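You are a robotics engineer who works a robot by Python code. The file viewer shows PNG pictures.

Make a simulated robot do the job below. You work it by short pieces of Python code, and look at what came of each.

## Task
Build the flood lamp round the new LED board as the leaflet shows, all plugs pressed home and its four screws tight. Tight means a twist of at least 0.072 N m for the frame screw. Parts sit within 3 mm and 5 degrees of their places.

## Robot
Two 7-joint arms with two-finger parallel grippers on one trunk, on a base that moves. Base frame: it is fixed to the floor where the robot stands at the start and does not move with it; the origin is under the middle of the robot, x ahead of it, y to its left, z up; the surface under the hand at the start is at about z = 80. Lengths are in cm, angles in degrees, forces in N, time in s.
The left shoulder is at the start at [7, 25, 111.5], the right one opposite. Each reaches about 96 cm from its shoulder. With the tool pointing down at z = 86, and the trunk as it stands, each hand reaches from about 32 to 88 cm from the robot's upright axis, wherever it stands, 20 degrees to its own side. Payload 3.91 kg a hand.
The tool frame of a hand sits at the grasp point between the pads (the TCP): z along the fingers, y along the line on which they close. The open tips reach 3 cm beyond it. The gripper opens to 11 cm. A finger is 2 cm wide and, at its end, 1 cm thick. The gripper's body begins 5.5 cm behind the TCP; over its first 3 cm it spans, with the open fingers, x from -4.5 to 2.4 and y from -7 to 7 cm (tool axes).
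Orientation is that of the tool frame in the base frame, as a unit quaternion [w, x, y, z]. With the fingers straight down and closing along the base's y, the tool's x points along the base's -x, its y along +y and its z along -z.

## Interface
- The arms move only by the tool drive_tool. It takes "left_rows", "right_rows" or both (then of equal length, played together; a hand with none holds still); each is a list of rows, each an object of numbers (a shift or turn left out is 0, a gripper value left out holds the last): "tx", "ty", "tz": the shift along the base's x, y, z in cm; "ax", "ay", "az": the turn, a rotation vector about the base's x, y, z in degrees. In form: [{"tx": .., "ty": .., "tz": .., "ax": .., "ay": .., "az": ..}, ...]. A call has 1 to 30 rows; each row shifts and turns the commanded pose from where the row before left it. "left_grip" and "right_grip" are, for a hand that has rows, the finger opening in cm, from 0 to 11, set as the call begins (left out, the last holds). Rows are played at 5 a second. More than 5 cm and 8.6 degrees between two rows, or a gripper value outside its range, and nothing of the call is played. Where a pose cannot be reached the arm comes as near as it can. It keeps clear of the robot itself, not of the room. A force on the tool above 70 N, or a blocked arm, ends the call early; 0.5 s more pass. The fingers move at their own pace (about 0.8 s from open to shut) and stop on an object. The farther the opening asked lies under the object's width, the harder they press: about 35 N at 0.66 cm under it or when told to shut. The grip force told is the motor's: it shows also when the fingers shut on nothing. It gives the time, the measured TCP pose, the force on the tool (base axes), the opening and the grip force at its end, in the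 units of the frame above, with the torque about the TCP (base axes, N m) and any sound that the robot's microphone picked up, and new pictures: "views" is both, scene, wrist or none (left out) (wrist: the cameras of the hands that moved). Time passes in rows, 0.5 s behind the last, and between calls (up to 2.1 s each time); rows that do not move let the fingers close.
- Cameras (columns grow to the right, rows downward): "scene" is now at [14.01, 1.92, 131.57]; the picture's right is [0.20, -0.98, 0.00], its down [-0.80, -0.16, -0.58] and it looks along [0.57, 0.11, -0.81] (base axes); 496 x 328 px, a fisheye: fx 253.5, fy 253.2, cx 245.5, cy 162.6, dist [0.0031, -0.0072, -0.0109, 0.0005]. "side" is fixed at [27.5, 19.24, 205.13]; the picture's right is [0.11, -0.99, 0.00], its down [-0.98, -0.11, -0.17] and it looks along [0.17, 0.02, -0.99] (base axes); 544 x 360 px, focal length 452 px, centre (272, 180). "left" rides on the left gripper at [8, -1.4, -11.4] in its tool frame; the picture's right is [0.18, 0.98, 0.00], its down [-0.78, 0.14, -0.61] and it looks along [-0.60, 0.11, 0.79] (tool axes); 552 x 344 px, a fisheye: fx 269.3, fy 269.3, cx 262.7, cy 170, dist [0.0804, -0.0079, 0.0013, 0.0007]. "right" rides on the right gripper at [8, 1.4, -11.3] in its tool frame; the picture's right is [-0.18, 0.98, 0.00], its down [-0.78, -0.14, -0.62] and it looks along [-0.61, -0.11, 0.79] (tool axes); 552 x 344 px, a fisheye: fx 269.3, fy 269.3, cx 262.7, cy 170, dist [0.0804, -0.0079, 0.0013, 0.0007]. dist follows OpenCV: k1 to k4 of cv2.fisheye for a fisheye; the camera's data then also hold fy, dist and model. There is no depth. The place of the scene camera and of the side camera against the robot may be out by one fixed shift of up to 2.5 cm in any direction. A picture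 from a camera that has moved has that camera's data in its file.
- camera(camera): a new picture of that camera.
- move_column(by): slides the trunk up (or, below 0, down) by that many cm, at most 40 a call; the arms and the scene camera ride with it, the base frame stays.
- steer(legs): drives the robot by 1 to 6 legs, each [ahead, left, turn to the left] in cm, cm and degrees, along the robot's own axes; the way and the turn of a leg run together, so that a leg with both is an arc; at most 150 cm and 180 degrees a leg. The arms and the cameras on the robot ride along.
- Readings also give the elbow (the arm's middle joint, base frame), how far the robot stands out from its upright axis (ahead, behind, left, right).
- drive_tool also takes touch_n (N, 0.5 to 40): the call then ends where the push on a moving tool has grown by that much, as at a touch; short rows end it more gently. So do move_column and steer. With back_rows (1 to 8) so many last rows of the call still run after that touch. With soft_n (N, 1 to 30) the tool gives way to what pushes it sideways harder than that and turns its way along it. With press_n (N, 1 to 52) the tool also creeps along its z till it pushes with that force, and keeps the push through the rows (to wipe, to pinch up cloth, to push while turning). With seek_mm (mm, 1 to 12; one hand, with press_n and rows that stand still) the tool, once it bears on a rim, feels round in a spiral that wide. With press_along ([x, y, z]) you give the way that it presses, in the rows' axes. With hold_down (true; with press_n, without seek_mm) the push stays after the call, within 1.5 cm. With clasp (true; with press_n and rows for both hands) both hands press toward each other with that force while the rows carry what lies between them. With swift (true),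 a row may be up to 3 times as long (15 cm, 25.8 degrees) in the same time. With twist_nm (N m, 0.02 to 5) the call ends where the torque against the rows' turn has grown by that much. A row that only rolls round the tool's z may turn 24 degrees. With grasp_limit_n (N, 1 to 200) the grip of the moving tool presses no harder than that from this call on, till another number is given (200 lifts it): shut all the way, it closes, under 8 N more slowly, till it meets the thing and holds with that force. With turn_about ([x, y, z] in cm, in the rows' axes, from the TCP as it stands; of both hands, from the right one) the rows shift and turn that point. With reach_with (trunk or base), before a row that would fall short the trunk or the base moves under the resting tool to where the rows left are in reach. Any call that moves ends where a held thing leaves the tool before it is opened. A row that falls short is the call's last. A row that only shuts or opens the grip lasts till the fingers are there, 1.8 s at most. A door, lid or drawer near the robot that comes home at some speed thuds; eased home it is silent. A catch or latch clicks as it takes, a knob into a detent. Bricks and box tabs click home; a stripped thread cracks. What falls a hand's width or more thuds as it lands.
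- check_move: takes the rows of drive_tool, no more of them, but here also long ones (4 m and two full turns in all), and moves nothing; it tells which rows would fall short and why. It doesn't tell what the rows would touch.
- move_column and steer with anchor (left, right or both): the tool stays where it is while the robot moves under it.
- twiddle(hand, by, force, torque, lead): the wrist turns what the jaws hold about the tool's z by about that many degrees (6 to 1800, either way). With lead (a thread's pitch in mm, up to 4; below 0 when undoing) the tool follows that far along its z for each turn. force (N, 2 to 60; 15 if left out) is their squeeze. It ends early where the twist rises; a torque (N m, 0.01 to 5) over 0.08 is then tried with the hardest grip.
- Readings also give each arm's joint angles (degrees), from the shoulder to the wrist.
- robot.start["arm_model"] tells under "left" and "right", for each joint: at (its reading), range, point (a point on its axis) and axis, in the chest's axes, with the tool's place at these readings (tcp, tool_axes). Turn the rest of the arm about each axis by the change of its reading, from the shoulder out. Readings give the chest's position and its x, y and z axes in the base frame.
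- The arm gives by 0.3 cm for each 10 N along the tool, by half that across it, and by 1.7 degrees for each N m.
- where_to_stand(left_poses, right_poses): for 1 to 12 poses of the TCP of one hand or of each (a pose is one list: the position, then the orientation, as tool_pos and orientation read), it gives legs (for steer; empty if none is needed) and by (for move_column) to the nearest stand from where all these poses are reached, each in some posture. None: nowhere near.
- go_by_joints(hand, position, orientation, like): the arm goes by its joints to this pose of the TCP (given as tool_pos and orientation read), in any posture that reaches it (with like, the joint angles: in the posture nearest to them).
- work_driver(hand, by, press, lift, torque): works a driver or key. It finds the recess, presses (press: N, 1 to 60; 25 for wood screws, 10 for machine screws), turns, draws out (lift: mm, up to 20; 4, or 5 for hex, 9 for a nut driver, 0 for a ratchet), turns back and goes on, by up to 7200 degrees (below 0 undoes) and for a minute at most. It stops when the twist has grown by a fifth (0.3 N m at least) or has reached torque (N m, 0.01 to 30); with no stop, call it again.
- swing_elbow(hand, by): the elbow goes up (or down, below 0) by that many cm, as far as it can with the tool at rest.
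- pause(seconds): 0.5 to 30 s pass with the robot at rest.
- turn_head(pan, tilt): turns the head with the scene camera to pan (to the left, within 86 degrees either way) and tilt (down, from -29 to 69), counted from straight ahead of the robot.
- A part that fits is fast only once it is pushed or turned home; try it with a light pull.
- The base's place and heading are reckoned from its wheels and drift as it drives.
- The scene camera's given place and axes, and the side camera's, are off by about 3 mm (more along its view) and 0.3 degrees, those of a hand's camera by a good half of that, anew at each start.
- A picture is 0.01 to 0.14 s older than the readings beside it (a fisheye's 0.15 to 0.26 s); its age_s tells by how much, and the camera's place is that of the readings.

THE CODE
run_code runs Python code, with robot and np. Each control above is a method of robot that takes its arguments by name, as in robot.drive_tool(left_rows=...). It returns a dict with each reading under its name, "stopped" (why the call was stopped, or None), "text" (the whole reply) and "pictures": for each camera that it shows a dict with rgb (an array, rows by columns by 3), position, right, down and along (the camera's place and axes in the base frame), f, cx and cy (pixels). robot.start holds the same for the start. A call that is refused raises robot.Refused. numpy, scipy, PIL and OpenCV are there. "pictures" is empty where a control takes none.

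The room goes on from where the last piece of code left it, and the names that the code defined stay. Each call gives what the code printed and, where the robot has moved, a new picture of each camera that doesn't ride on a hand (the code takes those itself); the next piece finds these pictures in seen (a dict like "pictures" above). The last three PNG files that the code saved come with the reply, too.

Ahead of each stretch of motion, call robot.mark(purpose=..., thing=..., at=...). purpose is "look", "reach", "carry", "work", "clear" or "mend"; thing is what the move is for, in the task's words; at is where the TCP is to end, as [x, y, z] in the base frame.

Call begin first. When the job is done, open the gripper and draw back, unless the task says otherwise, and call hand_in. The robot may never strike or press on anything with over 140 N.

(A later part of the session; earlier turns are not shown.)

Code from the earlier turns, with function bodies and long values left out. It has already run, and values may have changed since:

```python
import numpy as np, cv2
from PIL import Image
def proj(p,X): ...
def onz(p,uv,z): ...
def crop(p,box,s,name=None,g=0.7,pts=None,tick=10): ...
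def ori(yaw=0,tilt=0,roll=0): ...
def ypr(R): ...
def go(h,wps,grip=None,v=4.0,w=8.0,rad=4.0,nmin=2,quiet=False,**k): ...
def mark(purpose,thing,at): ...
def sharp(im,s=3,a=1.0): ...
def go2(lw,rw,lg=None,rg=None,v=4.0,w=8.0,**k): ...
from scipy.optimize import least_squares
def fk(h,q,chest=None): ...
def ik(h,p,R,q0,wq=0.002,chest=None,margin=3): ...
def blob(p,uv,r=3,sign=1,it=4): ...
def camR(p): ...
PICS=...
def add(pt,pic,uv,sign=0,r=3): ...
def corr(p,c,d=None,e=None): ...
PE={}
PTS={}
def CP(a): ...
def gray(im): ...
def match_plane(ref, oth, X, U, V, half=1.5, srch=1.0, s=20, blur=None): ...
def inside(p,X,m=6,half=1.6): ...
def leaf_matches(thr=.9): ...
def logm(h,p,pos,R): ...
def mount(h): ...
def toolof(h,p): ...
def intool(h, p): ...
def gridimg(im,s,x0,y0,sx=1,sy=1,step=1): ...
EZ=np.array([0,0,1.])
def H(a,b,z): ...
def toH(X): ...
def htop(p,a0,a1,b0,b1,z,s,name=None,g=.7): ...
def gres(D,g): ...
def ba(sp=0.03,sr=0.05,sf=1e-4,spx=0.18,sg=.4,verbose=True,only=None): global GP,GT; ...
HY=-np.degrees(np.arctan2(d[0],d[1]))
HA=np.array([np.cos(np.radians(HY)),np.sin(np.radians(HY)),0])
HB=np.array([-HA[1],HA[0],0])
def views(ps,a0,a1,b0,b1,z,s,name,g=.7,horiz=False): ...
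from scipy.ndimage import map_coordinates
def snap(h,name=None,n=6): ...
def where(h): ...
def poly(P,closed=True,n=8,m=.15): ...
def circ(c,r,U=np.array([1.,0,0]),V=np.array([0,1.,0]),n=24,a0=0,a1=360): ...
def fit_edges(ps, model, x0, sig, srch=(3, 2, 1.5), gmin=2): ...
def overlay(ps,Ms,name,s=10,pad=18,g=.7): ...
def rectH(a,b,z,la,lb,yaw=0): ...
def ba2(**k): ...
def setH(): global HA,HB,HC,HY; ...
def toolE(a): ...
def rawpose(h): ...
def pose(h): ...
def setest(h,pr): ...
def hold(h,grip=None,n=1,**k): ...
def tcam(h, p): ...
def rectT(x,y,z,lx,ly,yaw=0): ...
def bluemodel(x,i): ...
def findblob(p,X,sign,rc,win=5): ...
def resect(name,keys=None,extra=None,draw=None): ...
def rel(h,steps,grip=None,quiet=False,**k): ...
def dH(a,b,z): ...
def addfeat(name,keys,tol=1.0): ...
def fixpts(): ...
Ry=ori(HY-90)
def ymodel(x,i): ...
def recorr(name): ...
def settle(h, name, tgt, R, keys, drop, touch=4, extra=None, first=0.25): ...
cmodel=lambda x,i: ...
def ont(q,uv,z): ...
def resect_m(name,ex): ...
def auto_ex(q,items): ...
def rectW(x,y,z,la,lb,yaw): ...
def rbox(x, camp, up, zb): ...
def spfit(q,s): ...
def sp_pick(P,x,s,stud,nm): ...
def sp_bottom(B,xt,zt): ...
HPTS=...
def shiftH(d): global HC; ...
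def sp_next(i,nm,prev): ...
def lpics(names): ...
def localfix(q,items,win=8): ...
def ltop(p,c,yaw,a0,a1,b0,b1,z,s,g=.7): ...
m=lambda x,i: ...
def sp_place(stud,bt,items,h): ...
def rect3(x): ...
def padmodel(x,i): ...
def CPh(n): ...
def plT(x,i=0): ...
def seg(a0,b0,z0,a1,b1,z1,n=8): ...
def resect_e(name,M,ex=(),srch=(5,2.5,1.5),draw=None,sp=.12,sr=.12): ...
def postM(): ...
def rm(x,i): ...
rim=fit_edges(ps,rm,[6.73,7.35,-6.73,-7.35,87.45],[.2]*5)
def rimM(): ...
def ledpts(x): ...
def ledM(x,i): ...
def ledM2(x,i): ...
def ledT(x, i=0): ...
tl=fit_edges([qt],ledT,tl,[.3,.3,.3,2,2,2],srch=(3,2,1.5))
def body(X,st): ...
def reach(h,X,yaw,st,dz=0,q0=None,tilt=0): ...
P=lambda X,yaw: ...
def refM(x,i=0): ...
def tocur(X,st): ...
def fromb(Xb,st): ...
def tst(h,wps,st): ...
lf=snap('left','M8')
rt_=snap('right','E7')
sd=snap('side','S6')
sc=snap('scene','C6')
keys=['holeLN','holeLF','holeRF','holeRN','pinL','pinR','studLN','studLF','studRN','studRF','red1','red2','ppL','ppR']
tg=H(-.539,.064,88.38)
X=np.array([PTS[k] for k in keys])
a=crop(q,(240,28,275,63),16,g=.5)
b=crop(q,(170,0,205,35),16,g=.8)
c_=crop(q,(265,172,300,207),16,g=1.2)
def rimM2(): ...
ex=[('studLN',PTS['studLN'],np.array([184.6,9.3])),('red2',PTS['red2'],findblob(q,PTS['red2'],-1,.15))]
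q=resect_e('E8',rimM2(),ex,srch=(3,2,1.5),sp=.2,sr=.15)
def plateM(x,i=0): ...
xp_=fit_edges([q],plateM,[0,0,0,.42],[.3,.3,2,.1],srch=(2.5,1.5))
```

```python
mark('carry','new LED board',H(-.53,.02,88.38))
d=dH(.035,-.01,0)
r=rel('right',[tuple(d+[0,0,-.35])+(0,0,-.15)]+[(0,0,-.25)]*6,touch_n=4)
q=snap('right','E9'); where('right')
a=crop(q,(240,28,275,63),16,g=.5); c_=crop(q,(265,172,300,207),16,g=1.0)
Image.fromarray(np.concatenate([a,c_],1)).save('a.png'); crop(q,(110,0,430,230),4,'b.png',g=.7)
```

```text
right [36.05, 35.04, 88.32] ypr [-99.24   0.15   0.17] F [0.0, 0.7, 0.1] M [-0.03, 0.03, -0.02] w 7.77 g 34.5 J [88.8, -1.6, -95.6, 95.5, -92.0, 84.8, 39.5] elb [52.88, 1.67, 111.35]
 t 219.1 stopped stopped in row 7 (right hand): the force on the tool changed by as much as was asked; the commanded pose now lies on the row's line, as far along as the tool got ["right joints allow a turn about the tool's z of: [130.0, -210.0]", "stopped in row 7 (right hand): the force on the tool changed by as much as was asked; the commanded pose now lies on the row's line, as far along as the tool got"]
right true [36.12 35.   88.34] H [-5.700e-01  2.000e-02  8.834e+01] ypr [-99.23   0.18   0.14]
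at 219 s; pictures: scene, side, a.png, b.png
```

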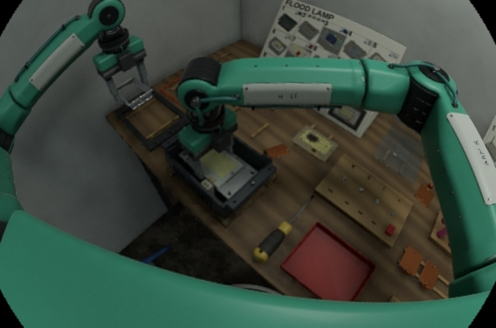

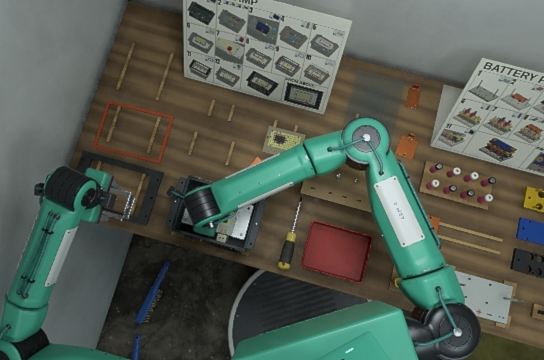

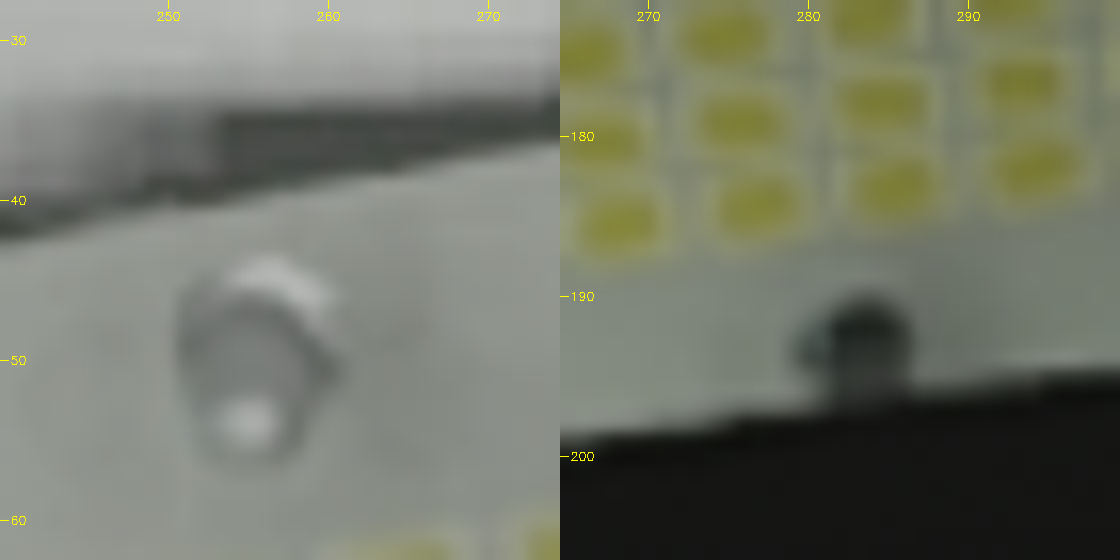

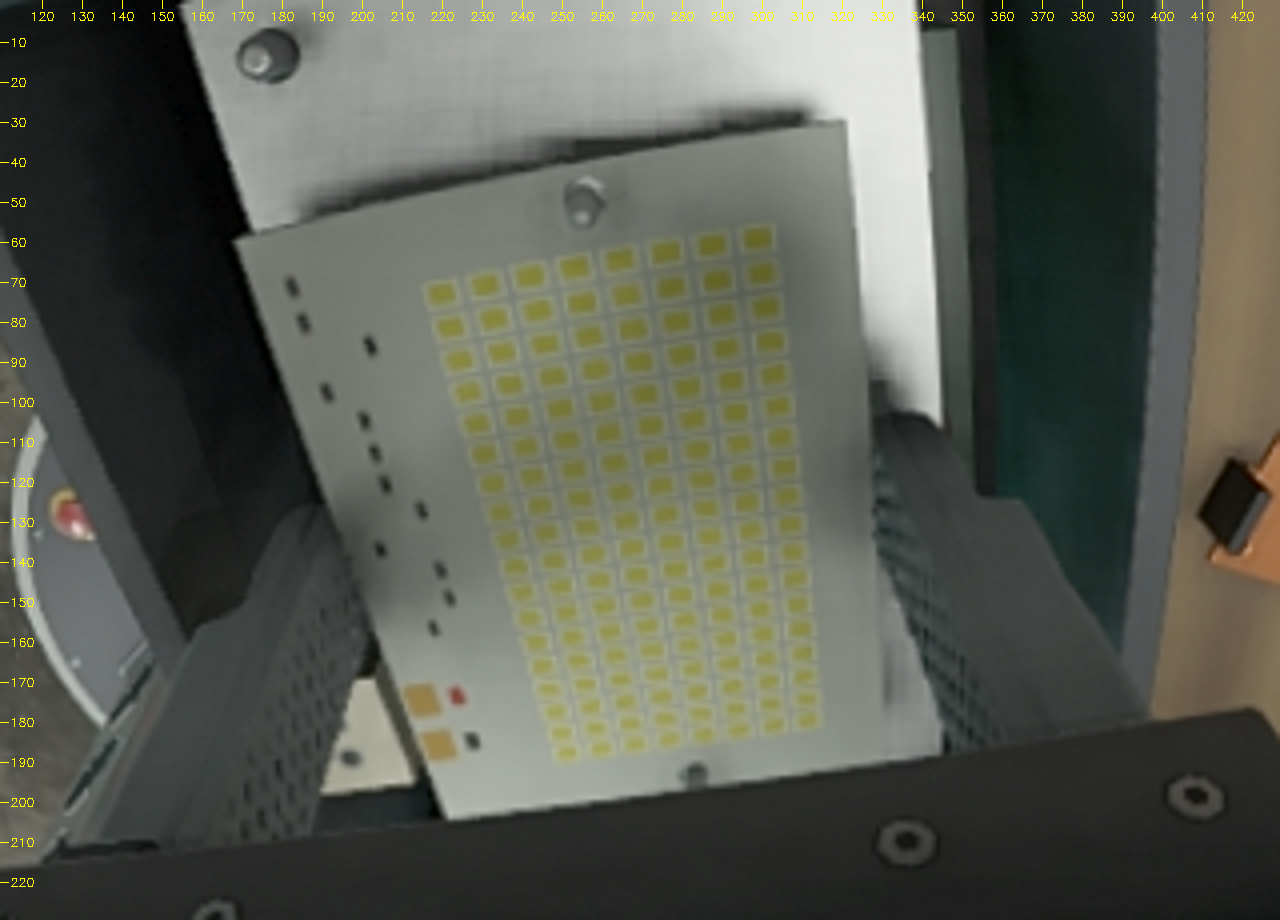

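```python
sd=snap('side'); sc=snap('scene')
old=[CP(k) for k in ('T1','B1','Y1','K1','D1') if k in PICS]
ims=[ltop(p,(45,-7),HY,-3,3,-3,3,82.7,70) for p in [sd,sc]+old]
while len(ims)%4: ims.append(ims[0]*0)
Image.fromarray(np.concatenate([np.concatenate(ims[i:i+4],1) for i in range(0,len(ims),4)],0)).save('a.png')
print([p['position'].round(1) for p in old])
```

```text
[array([ 49.9,  17.2, 109.5]), array([36.7, -2.7, 99.8]), array([45.5,  9.1, 99.7]), array([ 46.2,  13.3, 100.2]), array([ 46.6,  18.3, 100.6])]
at 219 s; pictures: a.png
```

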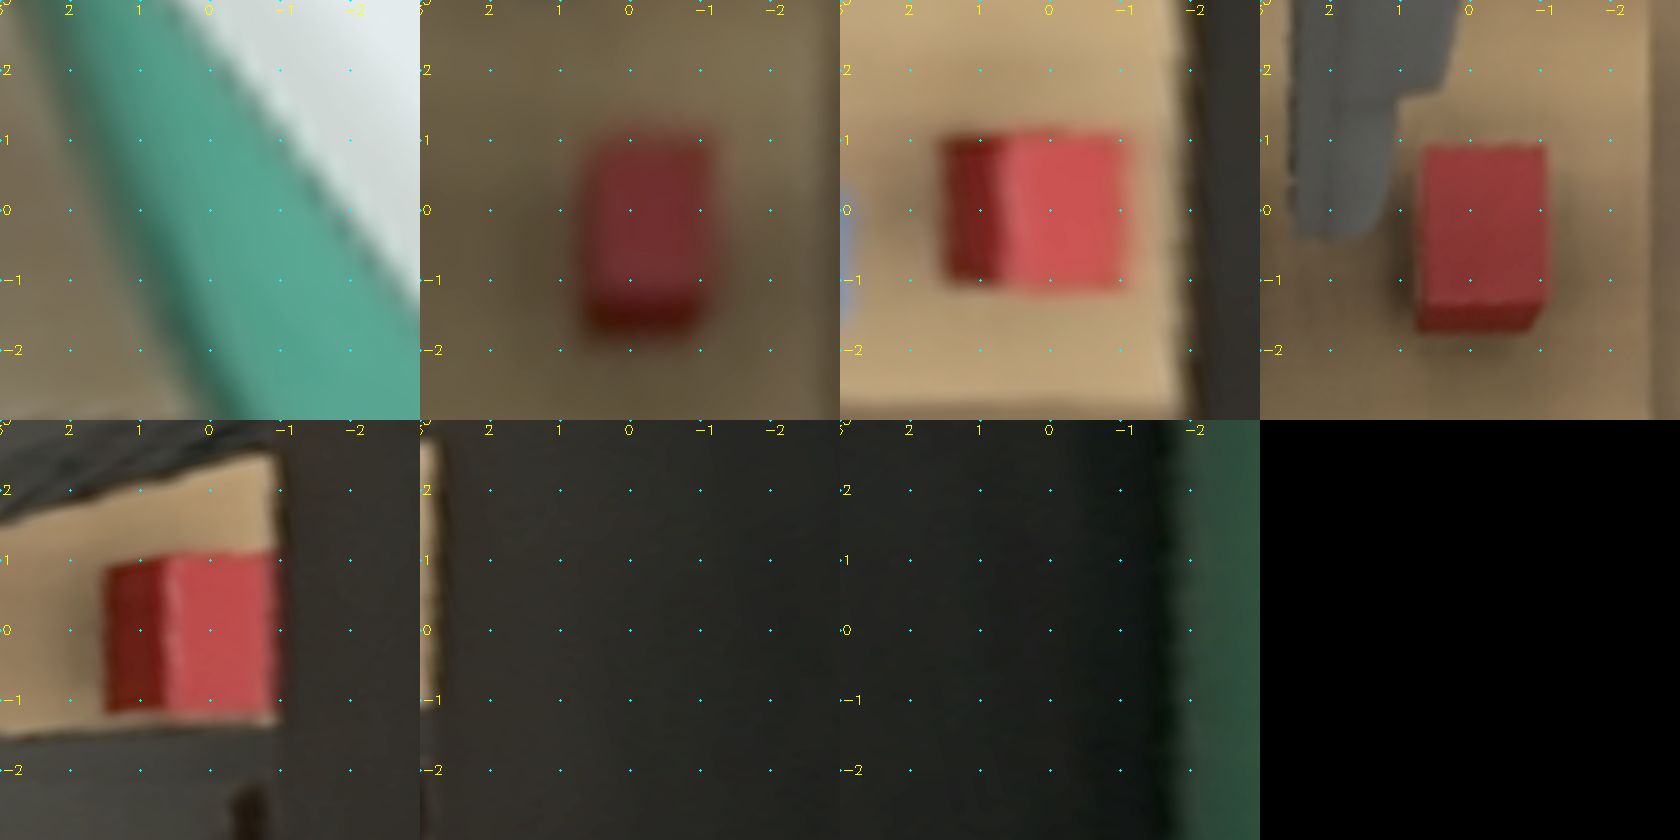

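```python
R9=ori(HY)
mark('clear','new LED board',H(-.57,-1,93.5))
r=rel('right',[(0,0,0),(0,0,0),(0,0,.6),(0,0,1.8),tuple(dH(0,-.8,2.6))],grip=8.8)
qa=snap('right','E10')
mark('reach','red plug',(44.87,-7.18,84.85))
r=go('right',[(H(2,-14,96),ori(-72)),((44.5,-5,92.5),ori(-14)),((44.87,-7.18,88),R9)],grip=3.2,v=4,rad=5)
q=snap('right','RD1')
def plugM(x,i=0): return poly(rectW(x[0],x[1],x[3],x[4],x[5],x[2]),n=6)
xg=fit_edges([q],plugM,[44.87,-7.18,HY,82.7,2.3,1.75],[.4,.4,3,.05,.1,.1],srch=(6,3,1.5))
overlay([q],[plugM(xg)],'a.png',s=8,pad=30); where('right'); print(q['tool'][0])
crop(qa,(110,0,430,230),4,'b.png',g=.7)
```

```text
right [36.02, 34.29, 93.42] ypr [-99.33  -0.24  -0.1 ] F [0.7, -0.2, -0.3] M [0.02, -0.04, -0.02] w 8.78 g 0.0 J [92.4, -0.2, -91.7, 97.8, -88.1, 87.7, 40.2] elb [53.29, 0.96, 114.03]
 t 220.8 stopped None ["right joints allow a turn about the tool's z of: [130.0, -210.0]"]
right [44.86, -7.2, 88.0] ypr [-8.95  0.23  0.02] F [-0.3, -0.2, 0.2] M [0.01, 0.03, -0.01] w 3.17 g 0.0 J [83.8, 69.6, -93.0, 141.5, -98.6, 86.2, -75.9] elb [46.02, -44.28, 109.71]
 t 224.7 stopped None ["right joints allow a turn about the tool's z of: [250.0, -90.0]"]
fit [45.158 -7.07  -9.119 82.703  2.296  1.862] n 24 / 24 rms 0.39
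right true [44.86 -7.15 87.99] H [ 14.71 -40.22  87.99] ypr [-8.86  0.25  0.05]
[44.85435421 -7.09343408 87.98900185]
at 225 s; pictures: scene, side, a.png, b.png
```

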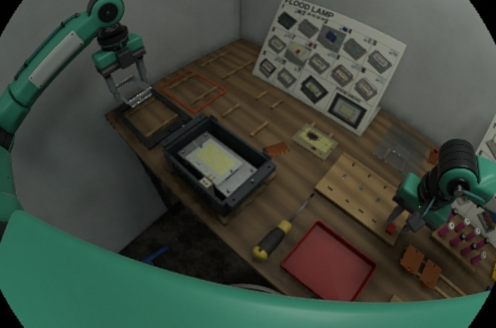

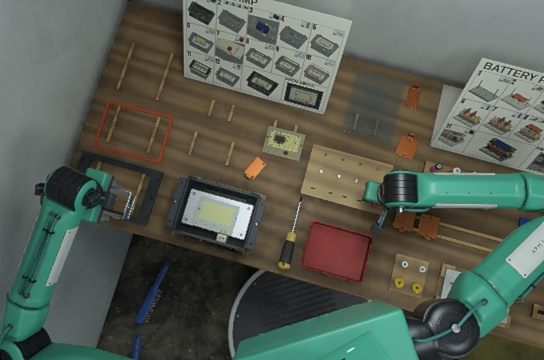

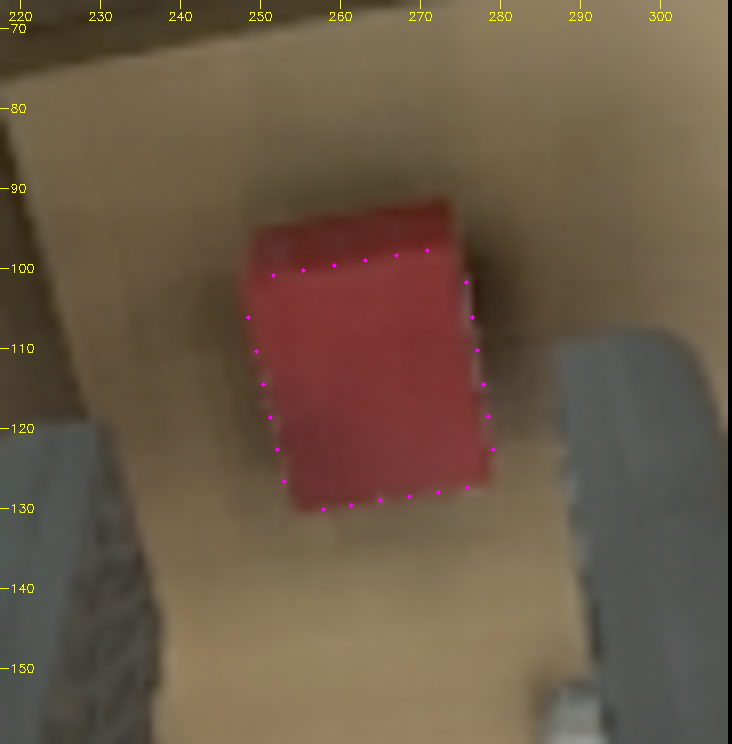

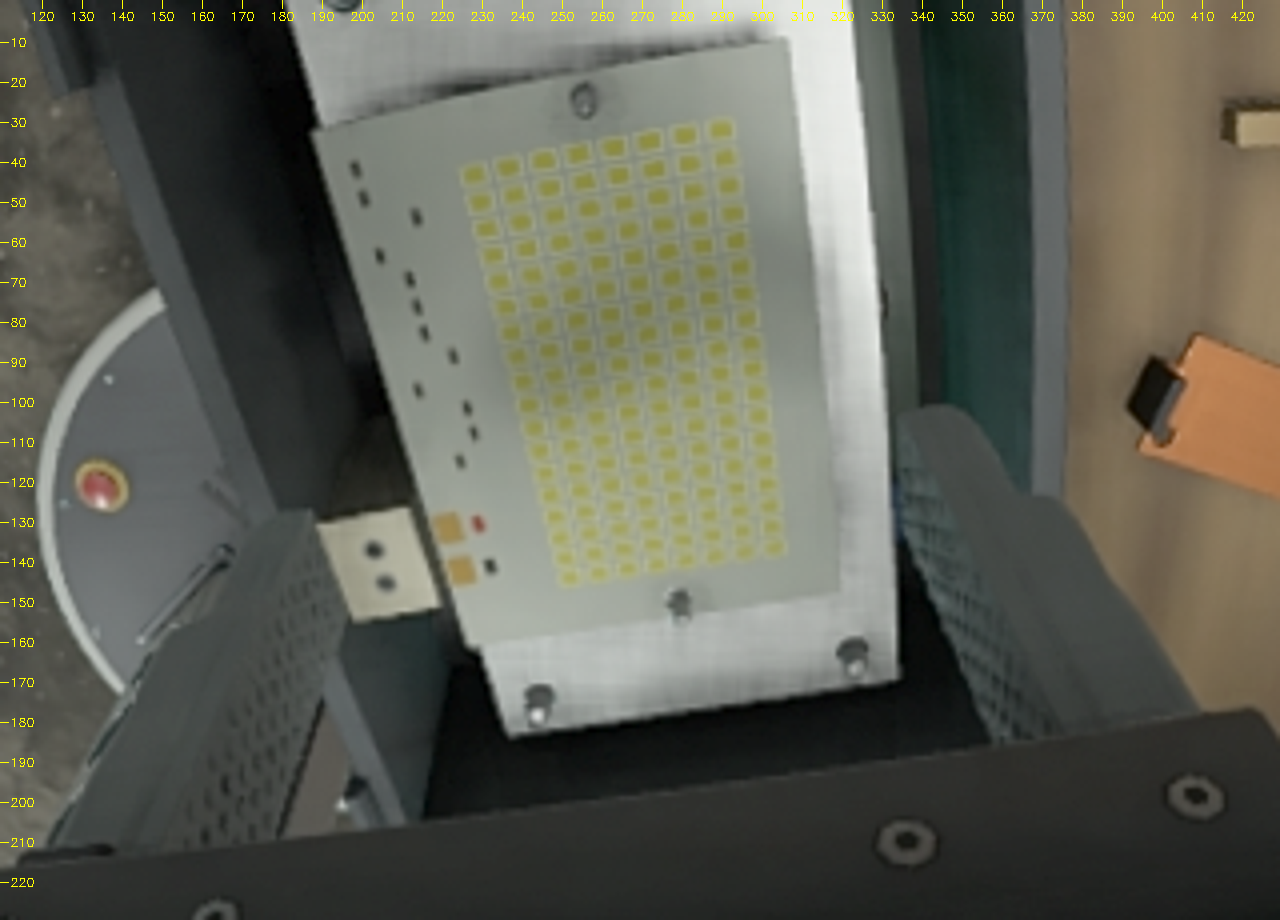

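```python
setest('right',q['tool'])
g_=np.array([xg[0],xg[1],84.85])+dH(-.3,.05,0)
mark('reach','red plug',g_)
r=go('right',[(g_+[0,0,1.2],R9),(g_,R9)],v=1.6,rad=1)
q2_=snap('right','RD2')
r=hold('right',0,n=2)
q3=snap('right','RD3')
mark('carry','red plug',H(-5.43,-3,89.4))
r=rel('right',[(0,0,.4),(0,0,.8),(0,0,1.2)])
q4=snap('right','RD4')
Image.fromarray(np.concatenate([crop(p,(220,90,320,190),5,g=.6) for p in(q2_,q3,q4)],1)).save('a.png')
```

```text
right [44.79, -7.1, 84.74] ypr [-9.29 -0.01  0.11] F [-0.5, -0.1, 0.0] M [-0.01, 0.03, -0.01] w 3.17 g 0.0 J [81.3, 68.9, -97.0, 140.2, -103.8, 82.7, -75.5] elb [46.02, -43.89, 109.13]
 t 225.8 stopped None ["right joints allow a turn about the tool's z of: [250.0, -90.0]"]
right [44.79, -7.11, 84.73] ypr [-9.29 -0.12  0.1 ] F [-0.5, -0.8, 0.6] M [0.03, 0.02, -0.03] w 1.67 g 34.6 J [81.2, 69.0, -96.9, 140.2, -103.7, 82.7, -75.5] elb [46.02, -43.89, 109.13]
 t 226.6 stopped None ["right joints allow a turn about the tool's z of: [250.0, -90.0]"]
right [44.74, -7.14, 87.31] ypr [-9.18 -0.12  0.11] F [-1.0, 0.6, 0.2] M [0.01, 0.02, 0.01] w 1.67 g 35.1 J [83.7, 69.5, -94.4, 141.2, -99.5, 85.1, -75.7] elb [46.02, -44.1, 109.83]
 t 227.6 stopped None ["right joints allow a turn about the tool's z of: [250.0, -90.0]"]
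at 228 s; pictures: scene, side, a.png
```

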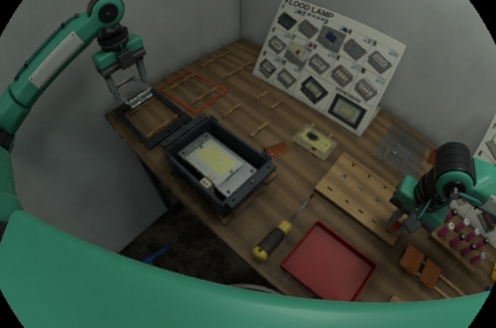

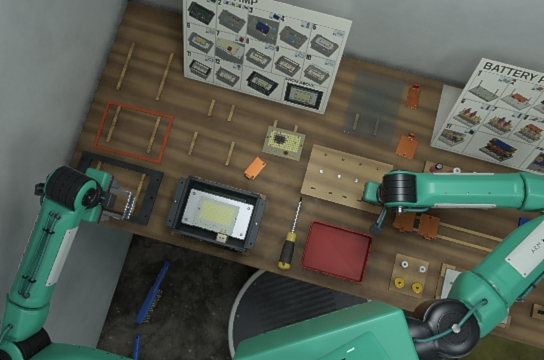

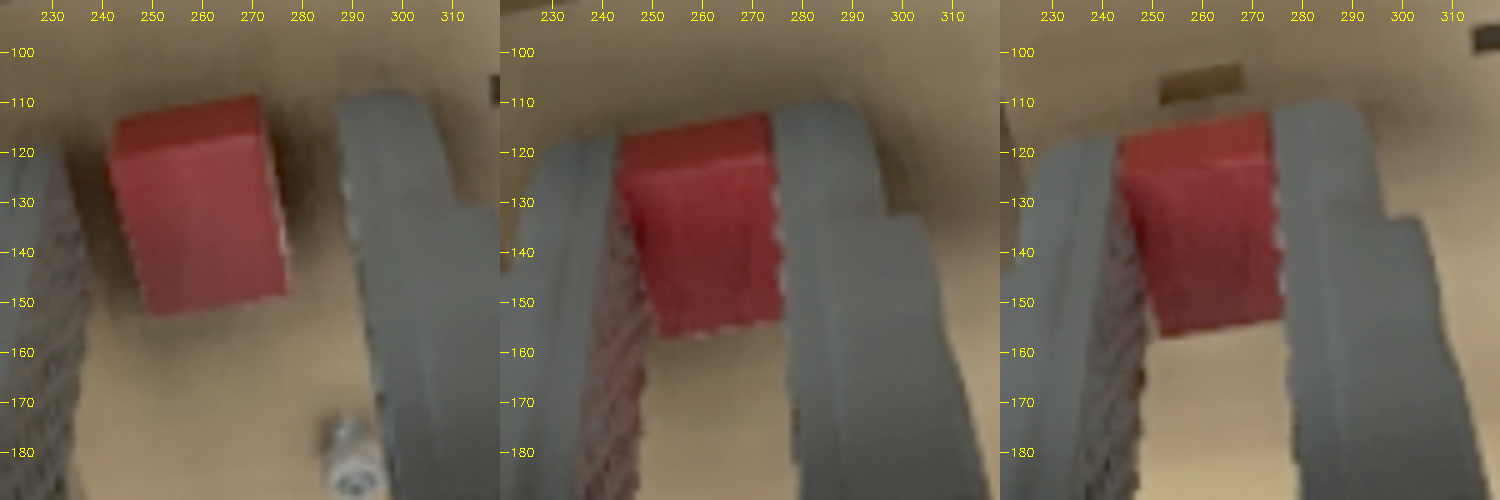

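```python
t4=tcam('right',q4)
def plugT(x,i=0):
    T=rectT(x[0],x[1],x[2],x[4],x[5],x[3]); Bm=rectT(x[0],x[1],x[2]+x[6],x[4],x[5],x[3])
    return np.concatenate([poly(T[[0,1]],False),poly(T[[2,3]],False),poly(Bm[[0,1]],False),poly(T[[1,2]],False),poly(T[[3,0]],False)])
xt_=fit_edges([t4],plugT,[-.3,-.07,2.05,0,2.3,1.75,1.1],[.3,.2,.15,2,.03,.03,.1],srch=(4,2,1.5))
def slotM(x,i=0): return poly(rectW(x[0],x[1],81.6,x[2],x[3],HY),n=4)
u=onz(q4,[259.5,106.2],81.6); xs_=fit_edges([q4],slotM,[u[0],u[1],.45,1.2],[.2,.2,.2,.2],srch=(2,1.5))
tp_,R_=q4['tool']; print('slot in tool',R_.inv().apply(np.array([xs_[0],xs_[1],81.6])-tp_).round(3), ypr(R_))
print('plug centre world before',xg[:2],'slot-plug in H',(np.array([xs_[0]-xg[0],xs_[1]-xg[1],0])@np.array([HA,HB]).T).round(3))
a=crop(q4,(235,95,290,165),12,g=.6,pts=np.r_[proj(t4,plugT(xt_)[:,:3]),proj(q4,slotM(xs_)[:,:3])])
sc=snap('scene'); uv=proj(sc,tp_+[0,0,-3]).astype(int)
b=crop(sc,(uv[0]-17,uv[1]-17,uv[0]+18,uv[1]+18),24,g=.6)
Image.fromarray(np.concatenate([a,b],1)).save('a.png')
for nm in('RD1','RD3','RD4'): print(nm,toolof('right',PICS[nm][0])[0].round(2))
```

```text
fit [-0.379 -0.165  2.168  0.767  2.293  1.683  1.125] n 39 / 40 rms 0.6
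fit [44.562 -7.258  0.446  1.2  ] n 16 / 16 rms 0.2
slot in tool [ 0.214 -0.152  5.686] [-9.24 -0.13 -0.02]
plug centre world before [45.15758091 -7.07018481] slot-plug in H [-0.558 -0.279]
RD1 [44.85 -7.09 87.99]
RD3 [44.83 -7.11 84.88]
RD4 [44.81 -7.14 87.29]
at 228 s; pictures: a.png
```

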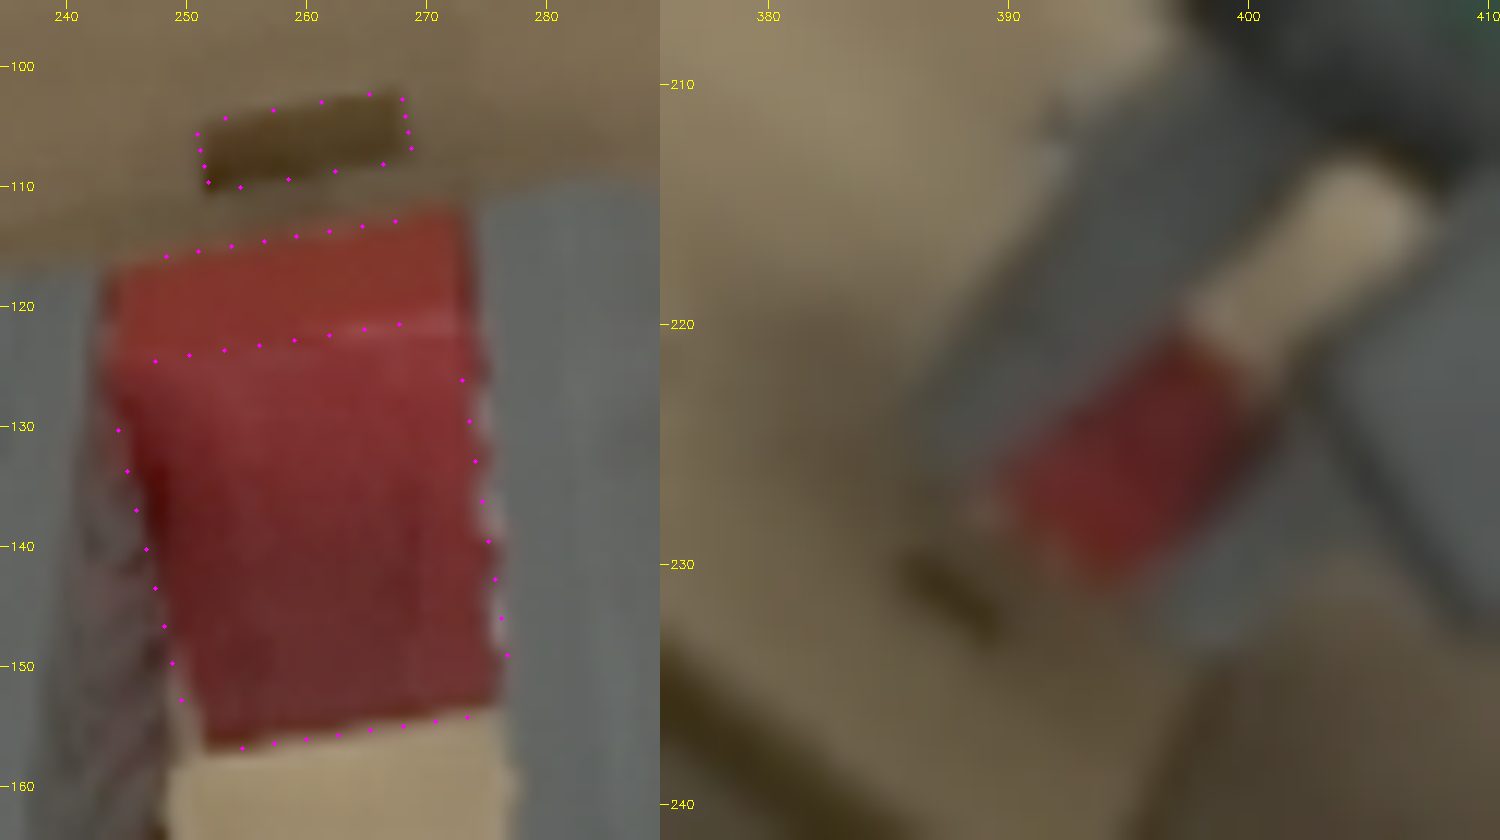

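```python
tgp=H(-5.56,-2.85,89.35)
mark('carry','red plug',tgp)
r=go('right',[((43.5,-2,94),R9),(H(-4,-9,95.5),R9),(H(-5.5,-2.85,93.5),R9),(H(-5.5,-2.85,91),R9)],v=4,rad=4)
q=snap('right','RD5')
X=np.array([PTS[k] for k in keys])
crop(q,(130,20,400,200),5,'a.png',g=.65,pts=proj(q,X)); where('right')
```

```text
right [30.91, 33.16, 90.72] ypr [-9.18 -0.12  0.11] F [-0.2, -0.8, -0.9] M [-0.02, 0.0, -0.02] w 1.67 g 34.8 J [90.2, -2.8, -92.9, 102.9, -90.7, 87.0, -42.0] elb [52.13, 2.69, 111.74]
 t 230.8 stopped None ["right joints allow a turn about the tool's z of: [210.0, -130.0]"]
right true [30.89 33.21 90.74] H [-5.45 -2.58 90.74] ypr [-9.18 -0.16 -0.  ]
at 231 s; pictures: scene, side, a.png
```

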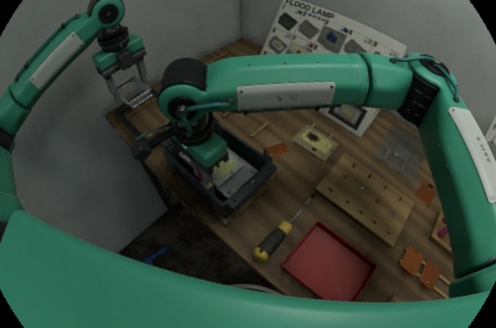

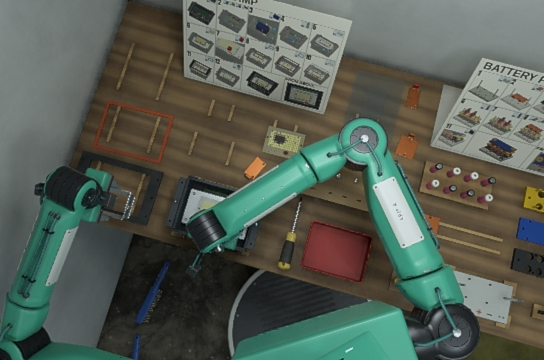

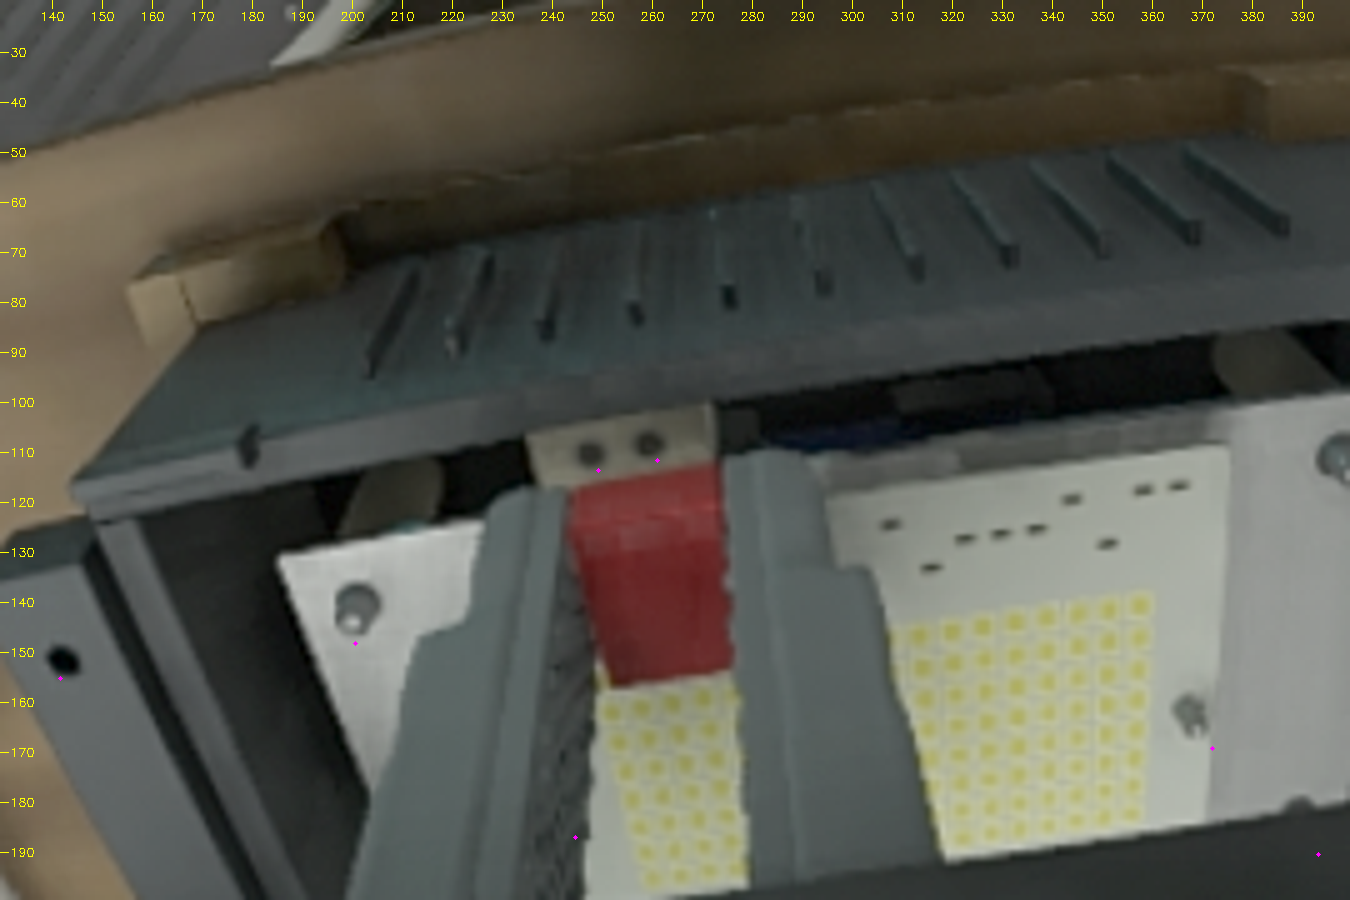

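```python
ex=[('holeRN',PTS['holeRN'],findblob(q,PTS['holeRN'],-1,.2,win=7)),('studRN',PTS['studRN'],np.array([199.8,143.2])),('red1',PTS['red1'],findblob(q,PTS['red1']+dH(-.2,0,0),-1,.17,win=4)),('red2',PTS['red2'],findblob(q,PTS['red2']+dH(-.2,0,0),-1,.17,win=4))]
print(ex)
Mr=np.concatenate([seg(rim[2],-8,rim[4],rim[2],-4.5,rim[4]),seg(rim[2],-1,rim[4],rim[2],7,rim[4]),seg(-5,-9.27,rim[4],-2,-9.27,rim[4]),seg(-4.6,-8.3,85.08,-4.6,-6,85.08),seg(-4.6,5.6,85.08,-4.6,8,85.08),seg(-4.3,-8.62,85.08,-1.5,-8.62,85.08)])
q=resect_e('RD5',Mr,ex,srch=(5,2.5,1.5),sp=.2,sr=.15,draw='a.png')
print([ (k,(proj(q,X)-u).round(1)) for k,X,u in ex])
tp_,R_=q['tool']
mid=(onz(q,ex[2][2],86.1)+onz(q,ex[3][2],86.1))/2
print('holes mid H',toH(mid).round(3),'in tool',R_.inv().apply(mid-tp_).round(3), 'hole dir',toH(onz(q,ex[2][2],86.1))-toH(onz(q,ex[3][2],86.1)))
```

```text
[('holeRN', array([29.84078223, 24.97768551, 88.13000954]), array([142.30183432, 151.74599779])), ('studRN', array([31.95681281, 28.00582827, 85.84126464]), array([199.8, 143.2])), ('red1', array([30.56418513, 33.24341776, 86.13336774]), array([259.33749563, 108.29106873])), ('red2', array([30.43936543, 32.46502166, 86.13578665]), array([247.61777088, 110.3458201 ]))]
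resect RD5 48 / 48 rms 0.26 [ 0.06  0.1   0.32 -0.   -0.14 -0.11]
right true [30.96 33.35 91.11] H [-5.41 -2.43 91.11] ypr [-9.3  -0.06 -0.09]
[('holeRN', array([-0.6,  0.2])), ('studRN', array([0.1, 2. ])), ('red1', array([-0.1,  0.3])), ('red2', array([0.1, 0.3]))]
holes mid H [-5.789 -2.992 86.1  ] in tool [ 0.373 -0.552  5.007] hole dir [-0.00397542  0.80079172  0.        ]
at 231 s; pictures: a.png
```

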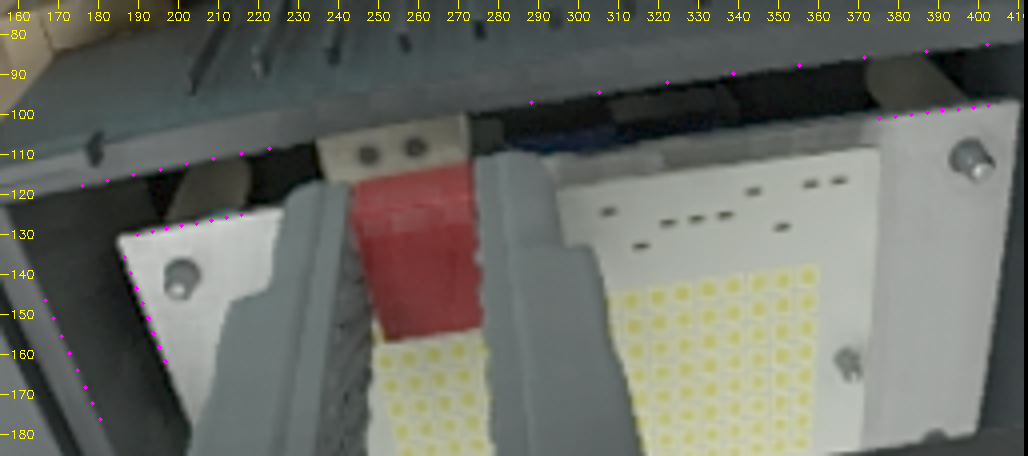

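```python
d=dH(-.15,-.36,0)
r=rel('right',[tuple(d*.7+[0,0,-.4]),tuple(d*.3+[0,0,-.45])])
q=snap('right','RD6')
p_est=tp_+d+[0,0,-.85]
# start the resection from the expected pose
def resect_p(name,M,ex_items=(),p0=None,R0=None,srch=(3,2,1.5),sp=.12,sr=.12,draw=None):
    p,h=PICS[name]; e0=np.zeros(6)
    if p0 is not None: e0[:3]=p0-toolof(h,p)[0]
    e=e0.copy(); q=corr(p,h,e=e)
    ex=[(k,PTS[k],findblob(q,PTS[k],sg,r_,win=5)) for k,sg,r_ in ex_items]; ex=[o for o in ex if o[2] is not None]
    for sr_ in srch:
        q=corr(p,h,e=e); uv=proj(q,M[:,:3]); t=proj(q,M[:,:3]+.01*M[:,3:])-uv; t/=np.linalg.norm(t,axis=1)[:,None]; nn=np.stack([-t[:,1],t[:,0]],1)
        s=np.arange(-sr_-.5,sr_+.51,.1); Q=uv[:,None]+s[None,:,None]*nn[:,None]
        pr=np.stack([map_coordinates(p['rgb'][...,c].astype(float),[Q[...,1],Q[...,0]],order=3,mode='nearest') for c in range(3)],-1)
        g=np.linalg.norm(pr[:,10:]-pr[:,:-10],axis=-1); j=g.argmax(1)
        ok=(j>0)&(j<g.shape[1]-1)&(g.max(1)>2)&(uv.min(1)>2)&(uv[:,0]<p['rgb'].shape[1]-3)
        T=uv+s[5:-5][j][:,None]*nn
        def f(e):
            q=corr(p,h,e=e)
            return np.concatenate([((proj(q,M[:,:3])-T)*nn).sum(1)*ok/.5]+[(proj(q,X)-u)/.3 for _,X,u in ex]+[(e-e0)/np.array([sp]*3+[sr]*3)])
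        e=least_squares(f,e,loss='soft_l1').x
    r=f(e)[:len(M)]*.5; PE[name]=e; q=CP(name)
    print('resect',name,ok.sum(),'/',len(M),'rms',np.sqrt((r**2).sum()/max(ok.sum(),1)).round(2),e.round(2),[(k,(proj(q,X)-u).round(1).tolist()) for k,X,u in ex])
    q['tool']=toolE(name); setest(h,q['tool']); where(h)
    if draw: overlay([q],[np.r_[M[:,:3],np.array([o[1] for o in ex]).reshape(-1,3)]],draw,s=4,pad=12,g=.6)
    return q
q=resect_p('RD6',Mr,[('holeRN',-1,.2)],p0=p_est,draw='a.png')
tp_,R_=q['tool']; print('holes in tool',R_.inv().apply(mid-tp_).round(3))
```

```text
right [30.76, 32.73, 90.04] ypr [-9.29 -0.11 -0.01] F [0.6, 0.1, 0.4] M [0.02, 0.0, -0.02] w 1.67 g 35.0 J [89.6, -2.5, -93.5, 103.8, -91.4, 86.5, -41.5] elb [52.32, 2.64, 111.38]
 t 231.8 stopped None ["right joints allow a turn about the tool's z of: [210.0, -130.0]"]
resect RD6 47 / 48 rms 0.29 [-0.04  0.19 -0.03  0.02  0.02 -0.12] [('holeRN', [-0.3, 0.1])]
right true [30.7  33.01 90.04] H [-5.61 -2.81 90.04] ypr [-9.32 -0.15 -0.03]
holes in tool [ 0.17  -0.183  3.943]
at 232 s; pictures: scene, side, a.png
```

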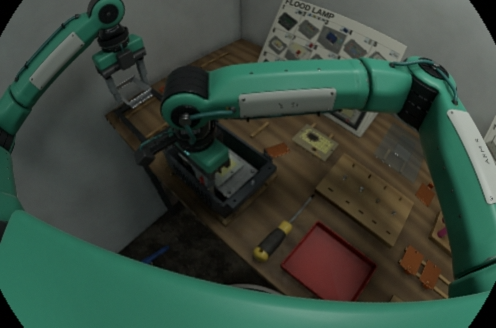

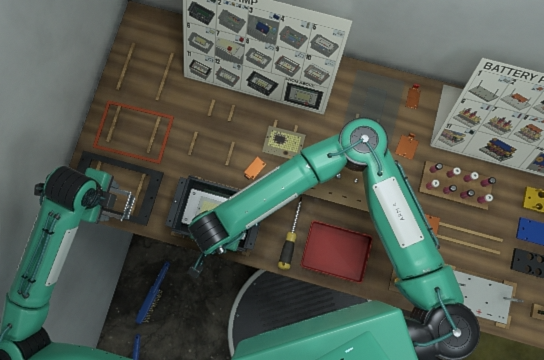

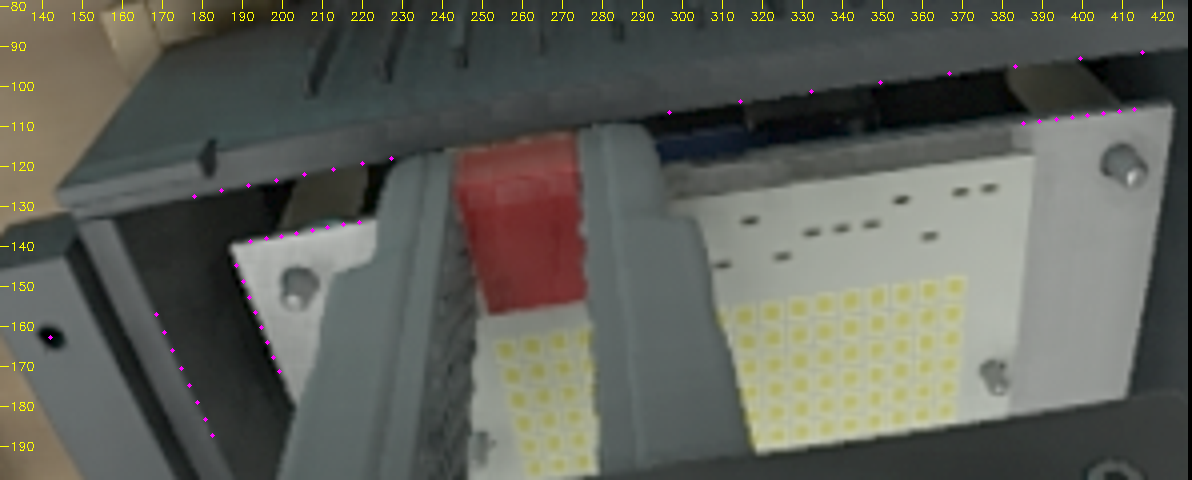

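```python
mark('work','red plug',tgp)
r=rel('right',[tuple(dH(.035,-.02,-.15))]+[(0,0,-.2)]*4,touch_n=4)
q=snap('right','RD7'); q=resect_p('RD7',Mr,[('holeRN',-1,.2)],sp=.2,draw='a.png')
tp_,R_=q['tool']; print('holes in tool',R_.inv().apply(mid-tp_).round(3))
```

```text
right [30.74, 32.58, 89.89] ypr [-9.29 -0.11 -0.01] F [-0.5, 0.4, -0.4] M [0.03, -0.01, 0.01] w 1.67 g 35.7 J [89.5, -2.4, -93.6, 103.8, -91.5, 86.4, -41.5] elb [51.98, 2.28, 111.31]
 t 232.9 stopped stopped in row 3 (right hand): the force on the tool changed by as much as was asked; the commanded pose now lies on the row's line, as far along as the tool got ["right joints allow a turn about the tool's z of: [210.0, -130.0]", "stopped in row 3 (right hand): the force on the tool changed by as much as was asked; the commanded pose now lies on the row's line, as far along as the tool got"]
resect RD7 47 / 48 rms 0.28 [ 0.04  0.17 -0.19  0.02 -0.01 -0.09] [('holeRN', [-0.5, 0.2])]
right true [30.81 32.88 89.81] H [-5.49 -2.91 89.81] ypr [-9.3  -0.1   0.02]
holes in tool [ 0.295 -0.081  3.709]
at 233 s; pictures: scene, side, a.png
```

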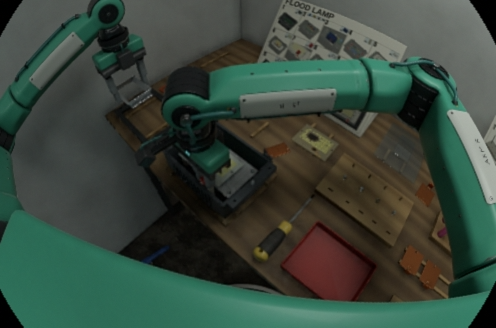

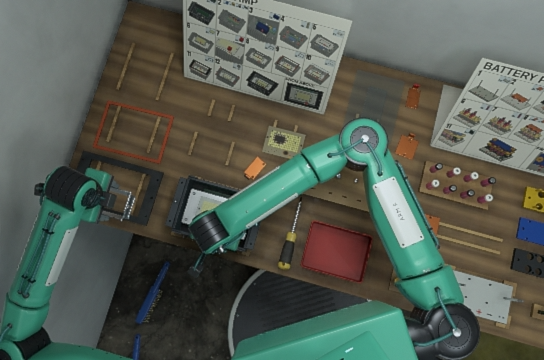

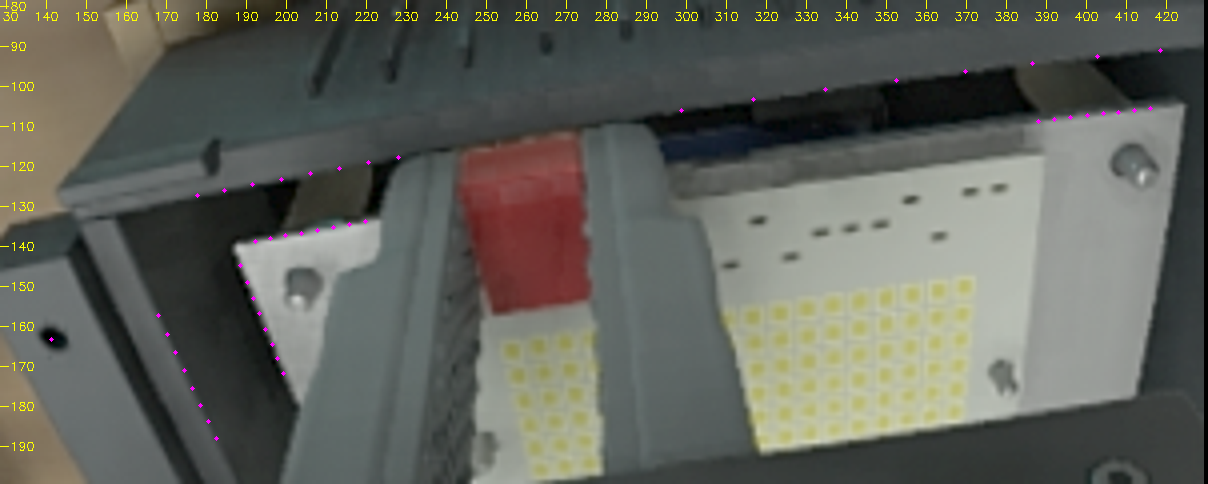

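```python
r=hold('right',n=3,press_n=18,seek_mm=2); print(r['text'][-700:])
q=snap('right','RD8'); q=resect_p('RD8',Mr,[('holeRN',-1,.2)],sp=.2,srch=(5,2.5,1.5),draw='a.png')
tp_,R_=q['tool']; print('holes in tool',R_.inv().apply(mid-tp_).round(3))
xt2=fit_edges([tcam('right',q)],plugT,xt_,[.3,.2,.15,2,.03,.03,.03],srch=(3,2,1.5))
```

```text
right [30.85, 32.62, 89.14] ypr [-9.29 -0.69 -0.06] F [0.1, 0.9, -1.1] M [-0.01, 0.03, 0.01] w 1.67 g 34.6 J [88.8, -2.1, -94.2, 103.6, -92.0, 85.7, -42.1] elb [52.32, 2.12, 110.74]
 t 237.5 stopped stopped in row 3 (right hand): it sank and bears again, or is held from two sides; the commanded pose is now the measured one ["right joints allow a turn about the tool's z of: [210.0, -130.0]", 'the right tool went since the first touch: [0.22, -0.01, -0.78]', 'heard: snap', 'stopped in row 3 (right hand): it sank and bears again, or is held from two sides; the commanded pose is now the measured one']
 0.01]
right_grip_width: 1.67
right_grasp_force: 34.6
right_joint angles: [88.8, -2.1, -94.2, 103.6, -92.0, 85.7, -42.1]
right_elbow: [52.32, 2.12, 110.74]
right joints allow a turn about the tool's z of: [210.0, -130.0]
the right tool went since the first touch: [0.22, -0.01, -0.78]
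trunk travel left (down, up): [-55.3, 38.7]
robot x, y, heading: [0.65, 3.81, 22.9]
stands out: [59.9, 29.0, 68.3, 30.9]
chest position: [1.07, 4.04, 111.82]
chest axes: [[0.9211, 0.3894, -0.0037], [-0.3894, 0.9211, -0.0021], [0.0026, 0.0033, 1.0]]
head pan, tilt: [11.3, 54.1]
heard: snap
stopped in row 3 (right hand): it sank and bears again, or is held from two sides; the commanded pose is now the measured one
resect RD8 48 / 48 rms 0.31 [ 0.04  0.1  -0.13  0.02  0.01 -0.09] [('holeRN', [-0.4, 0.3])]
right true [31.01 32.79 88.96] H [-5.27 -2.97 88.96] ypr [-9.26 -0.65 -0.03]
holes in tool [ 0.483 -0.018  2.862]
fit [-0.366 -0.146  2.129  0.344  2.327  1.68   0.889] n 40 / 40 rms 0.5
at 237 s; pictures: scene, side, a.png
```

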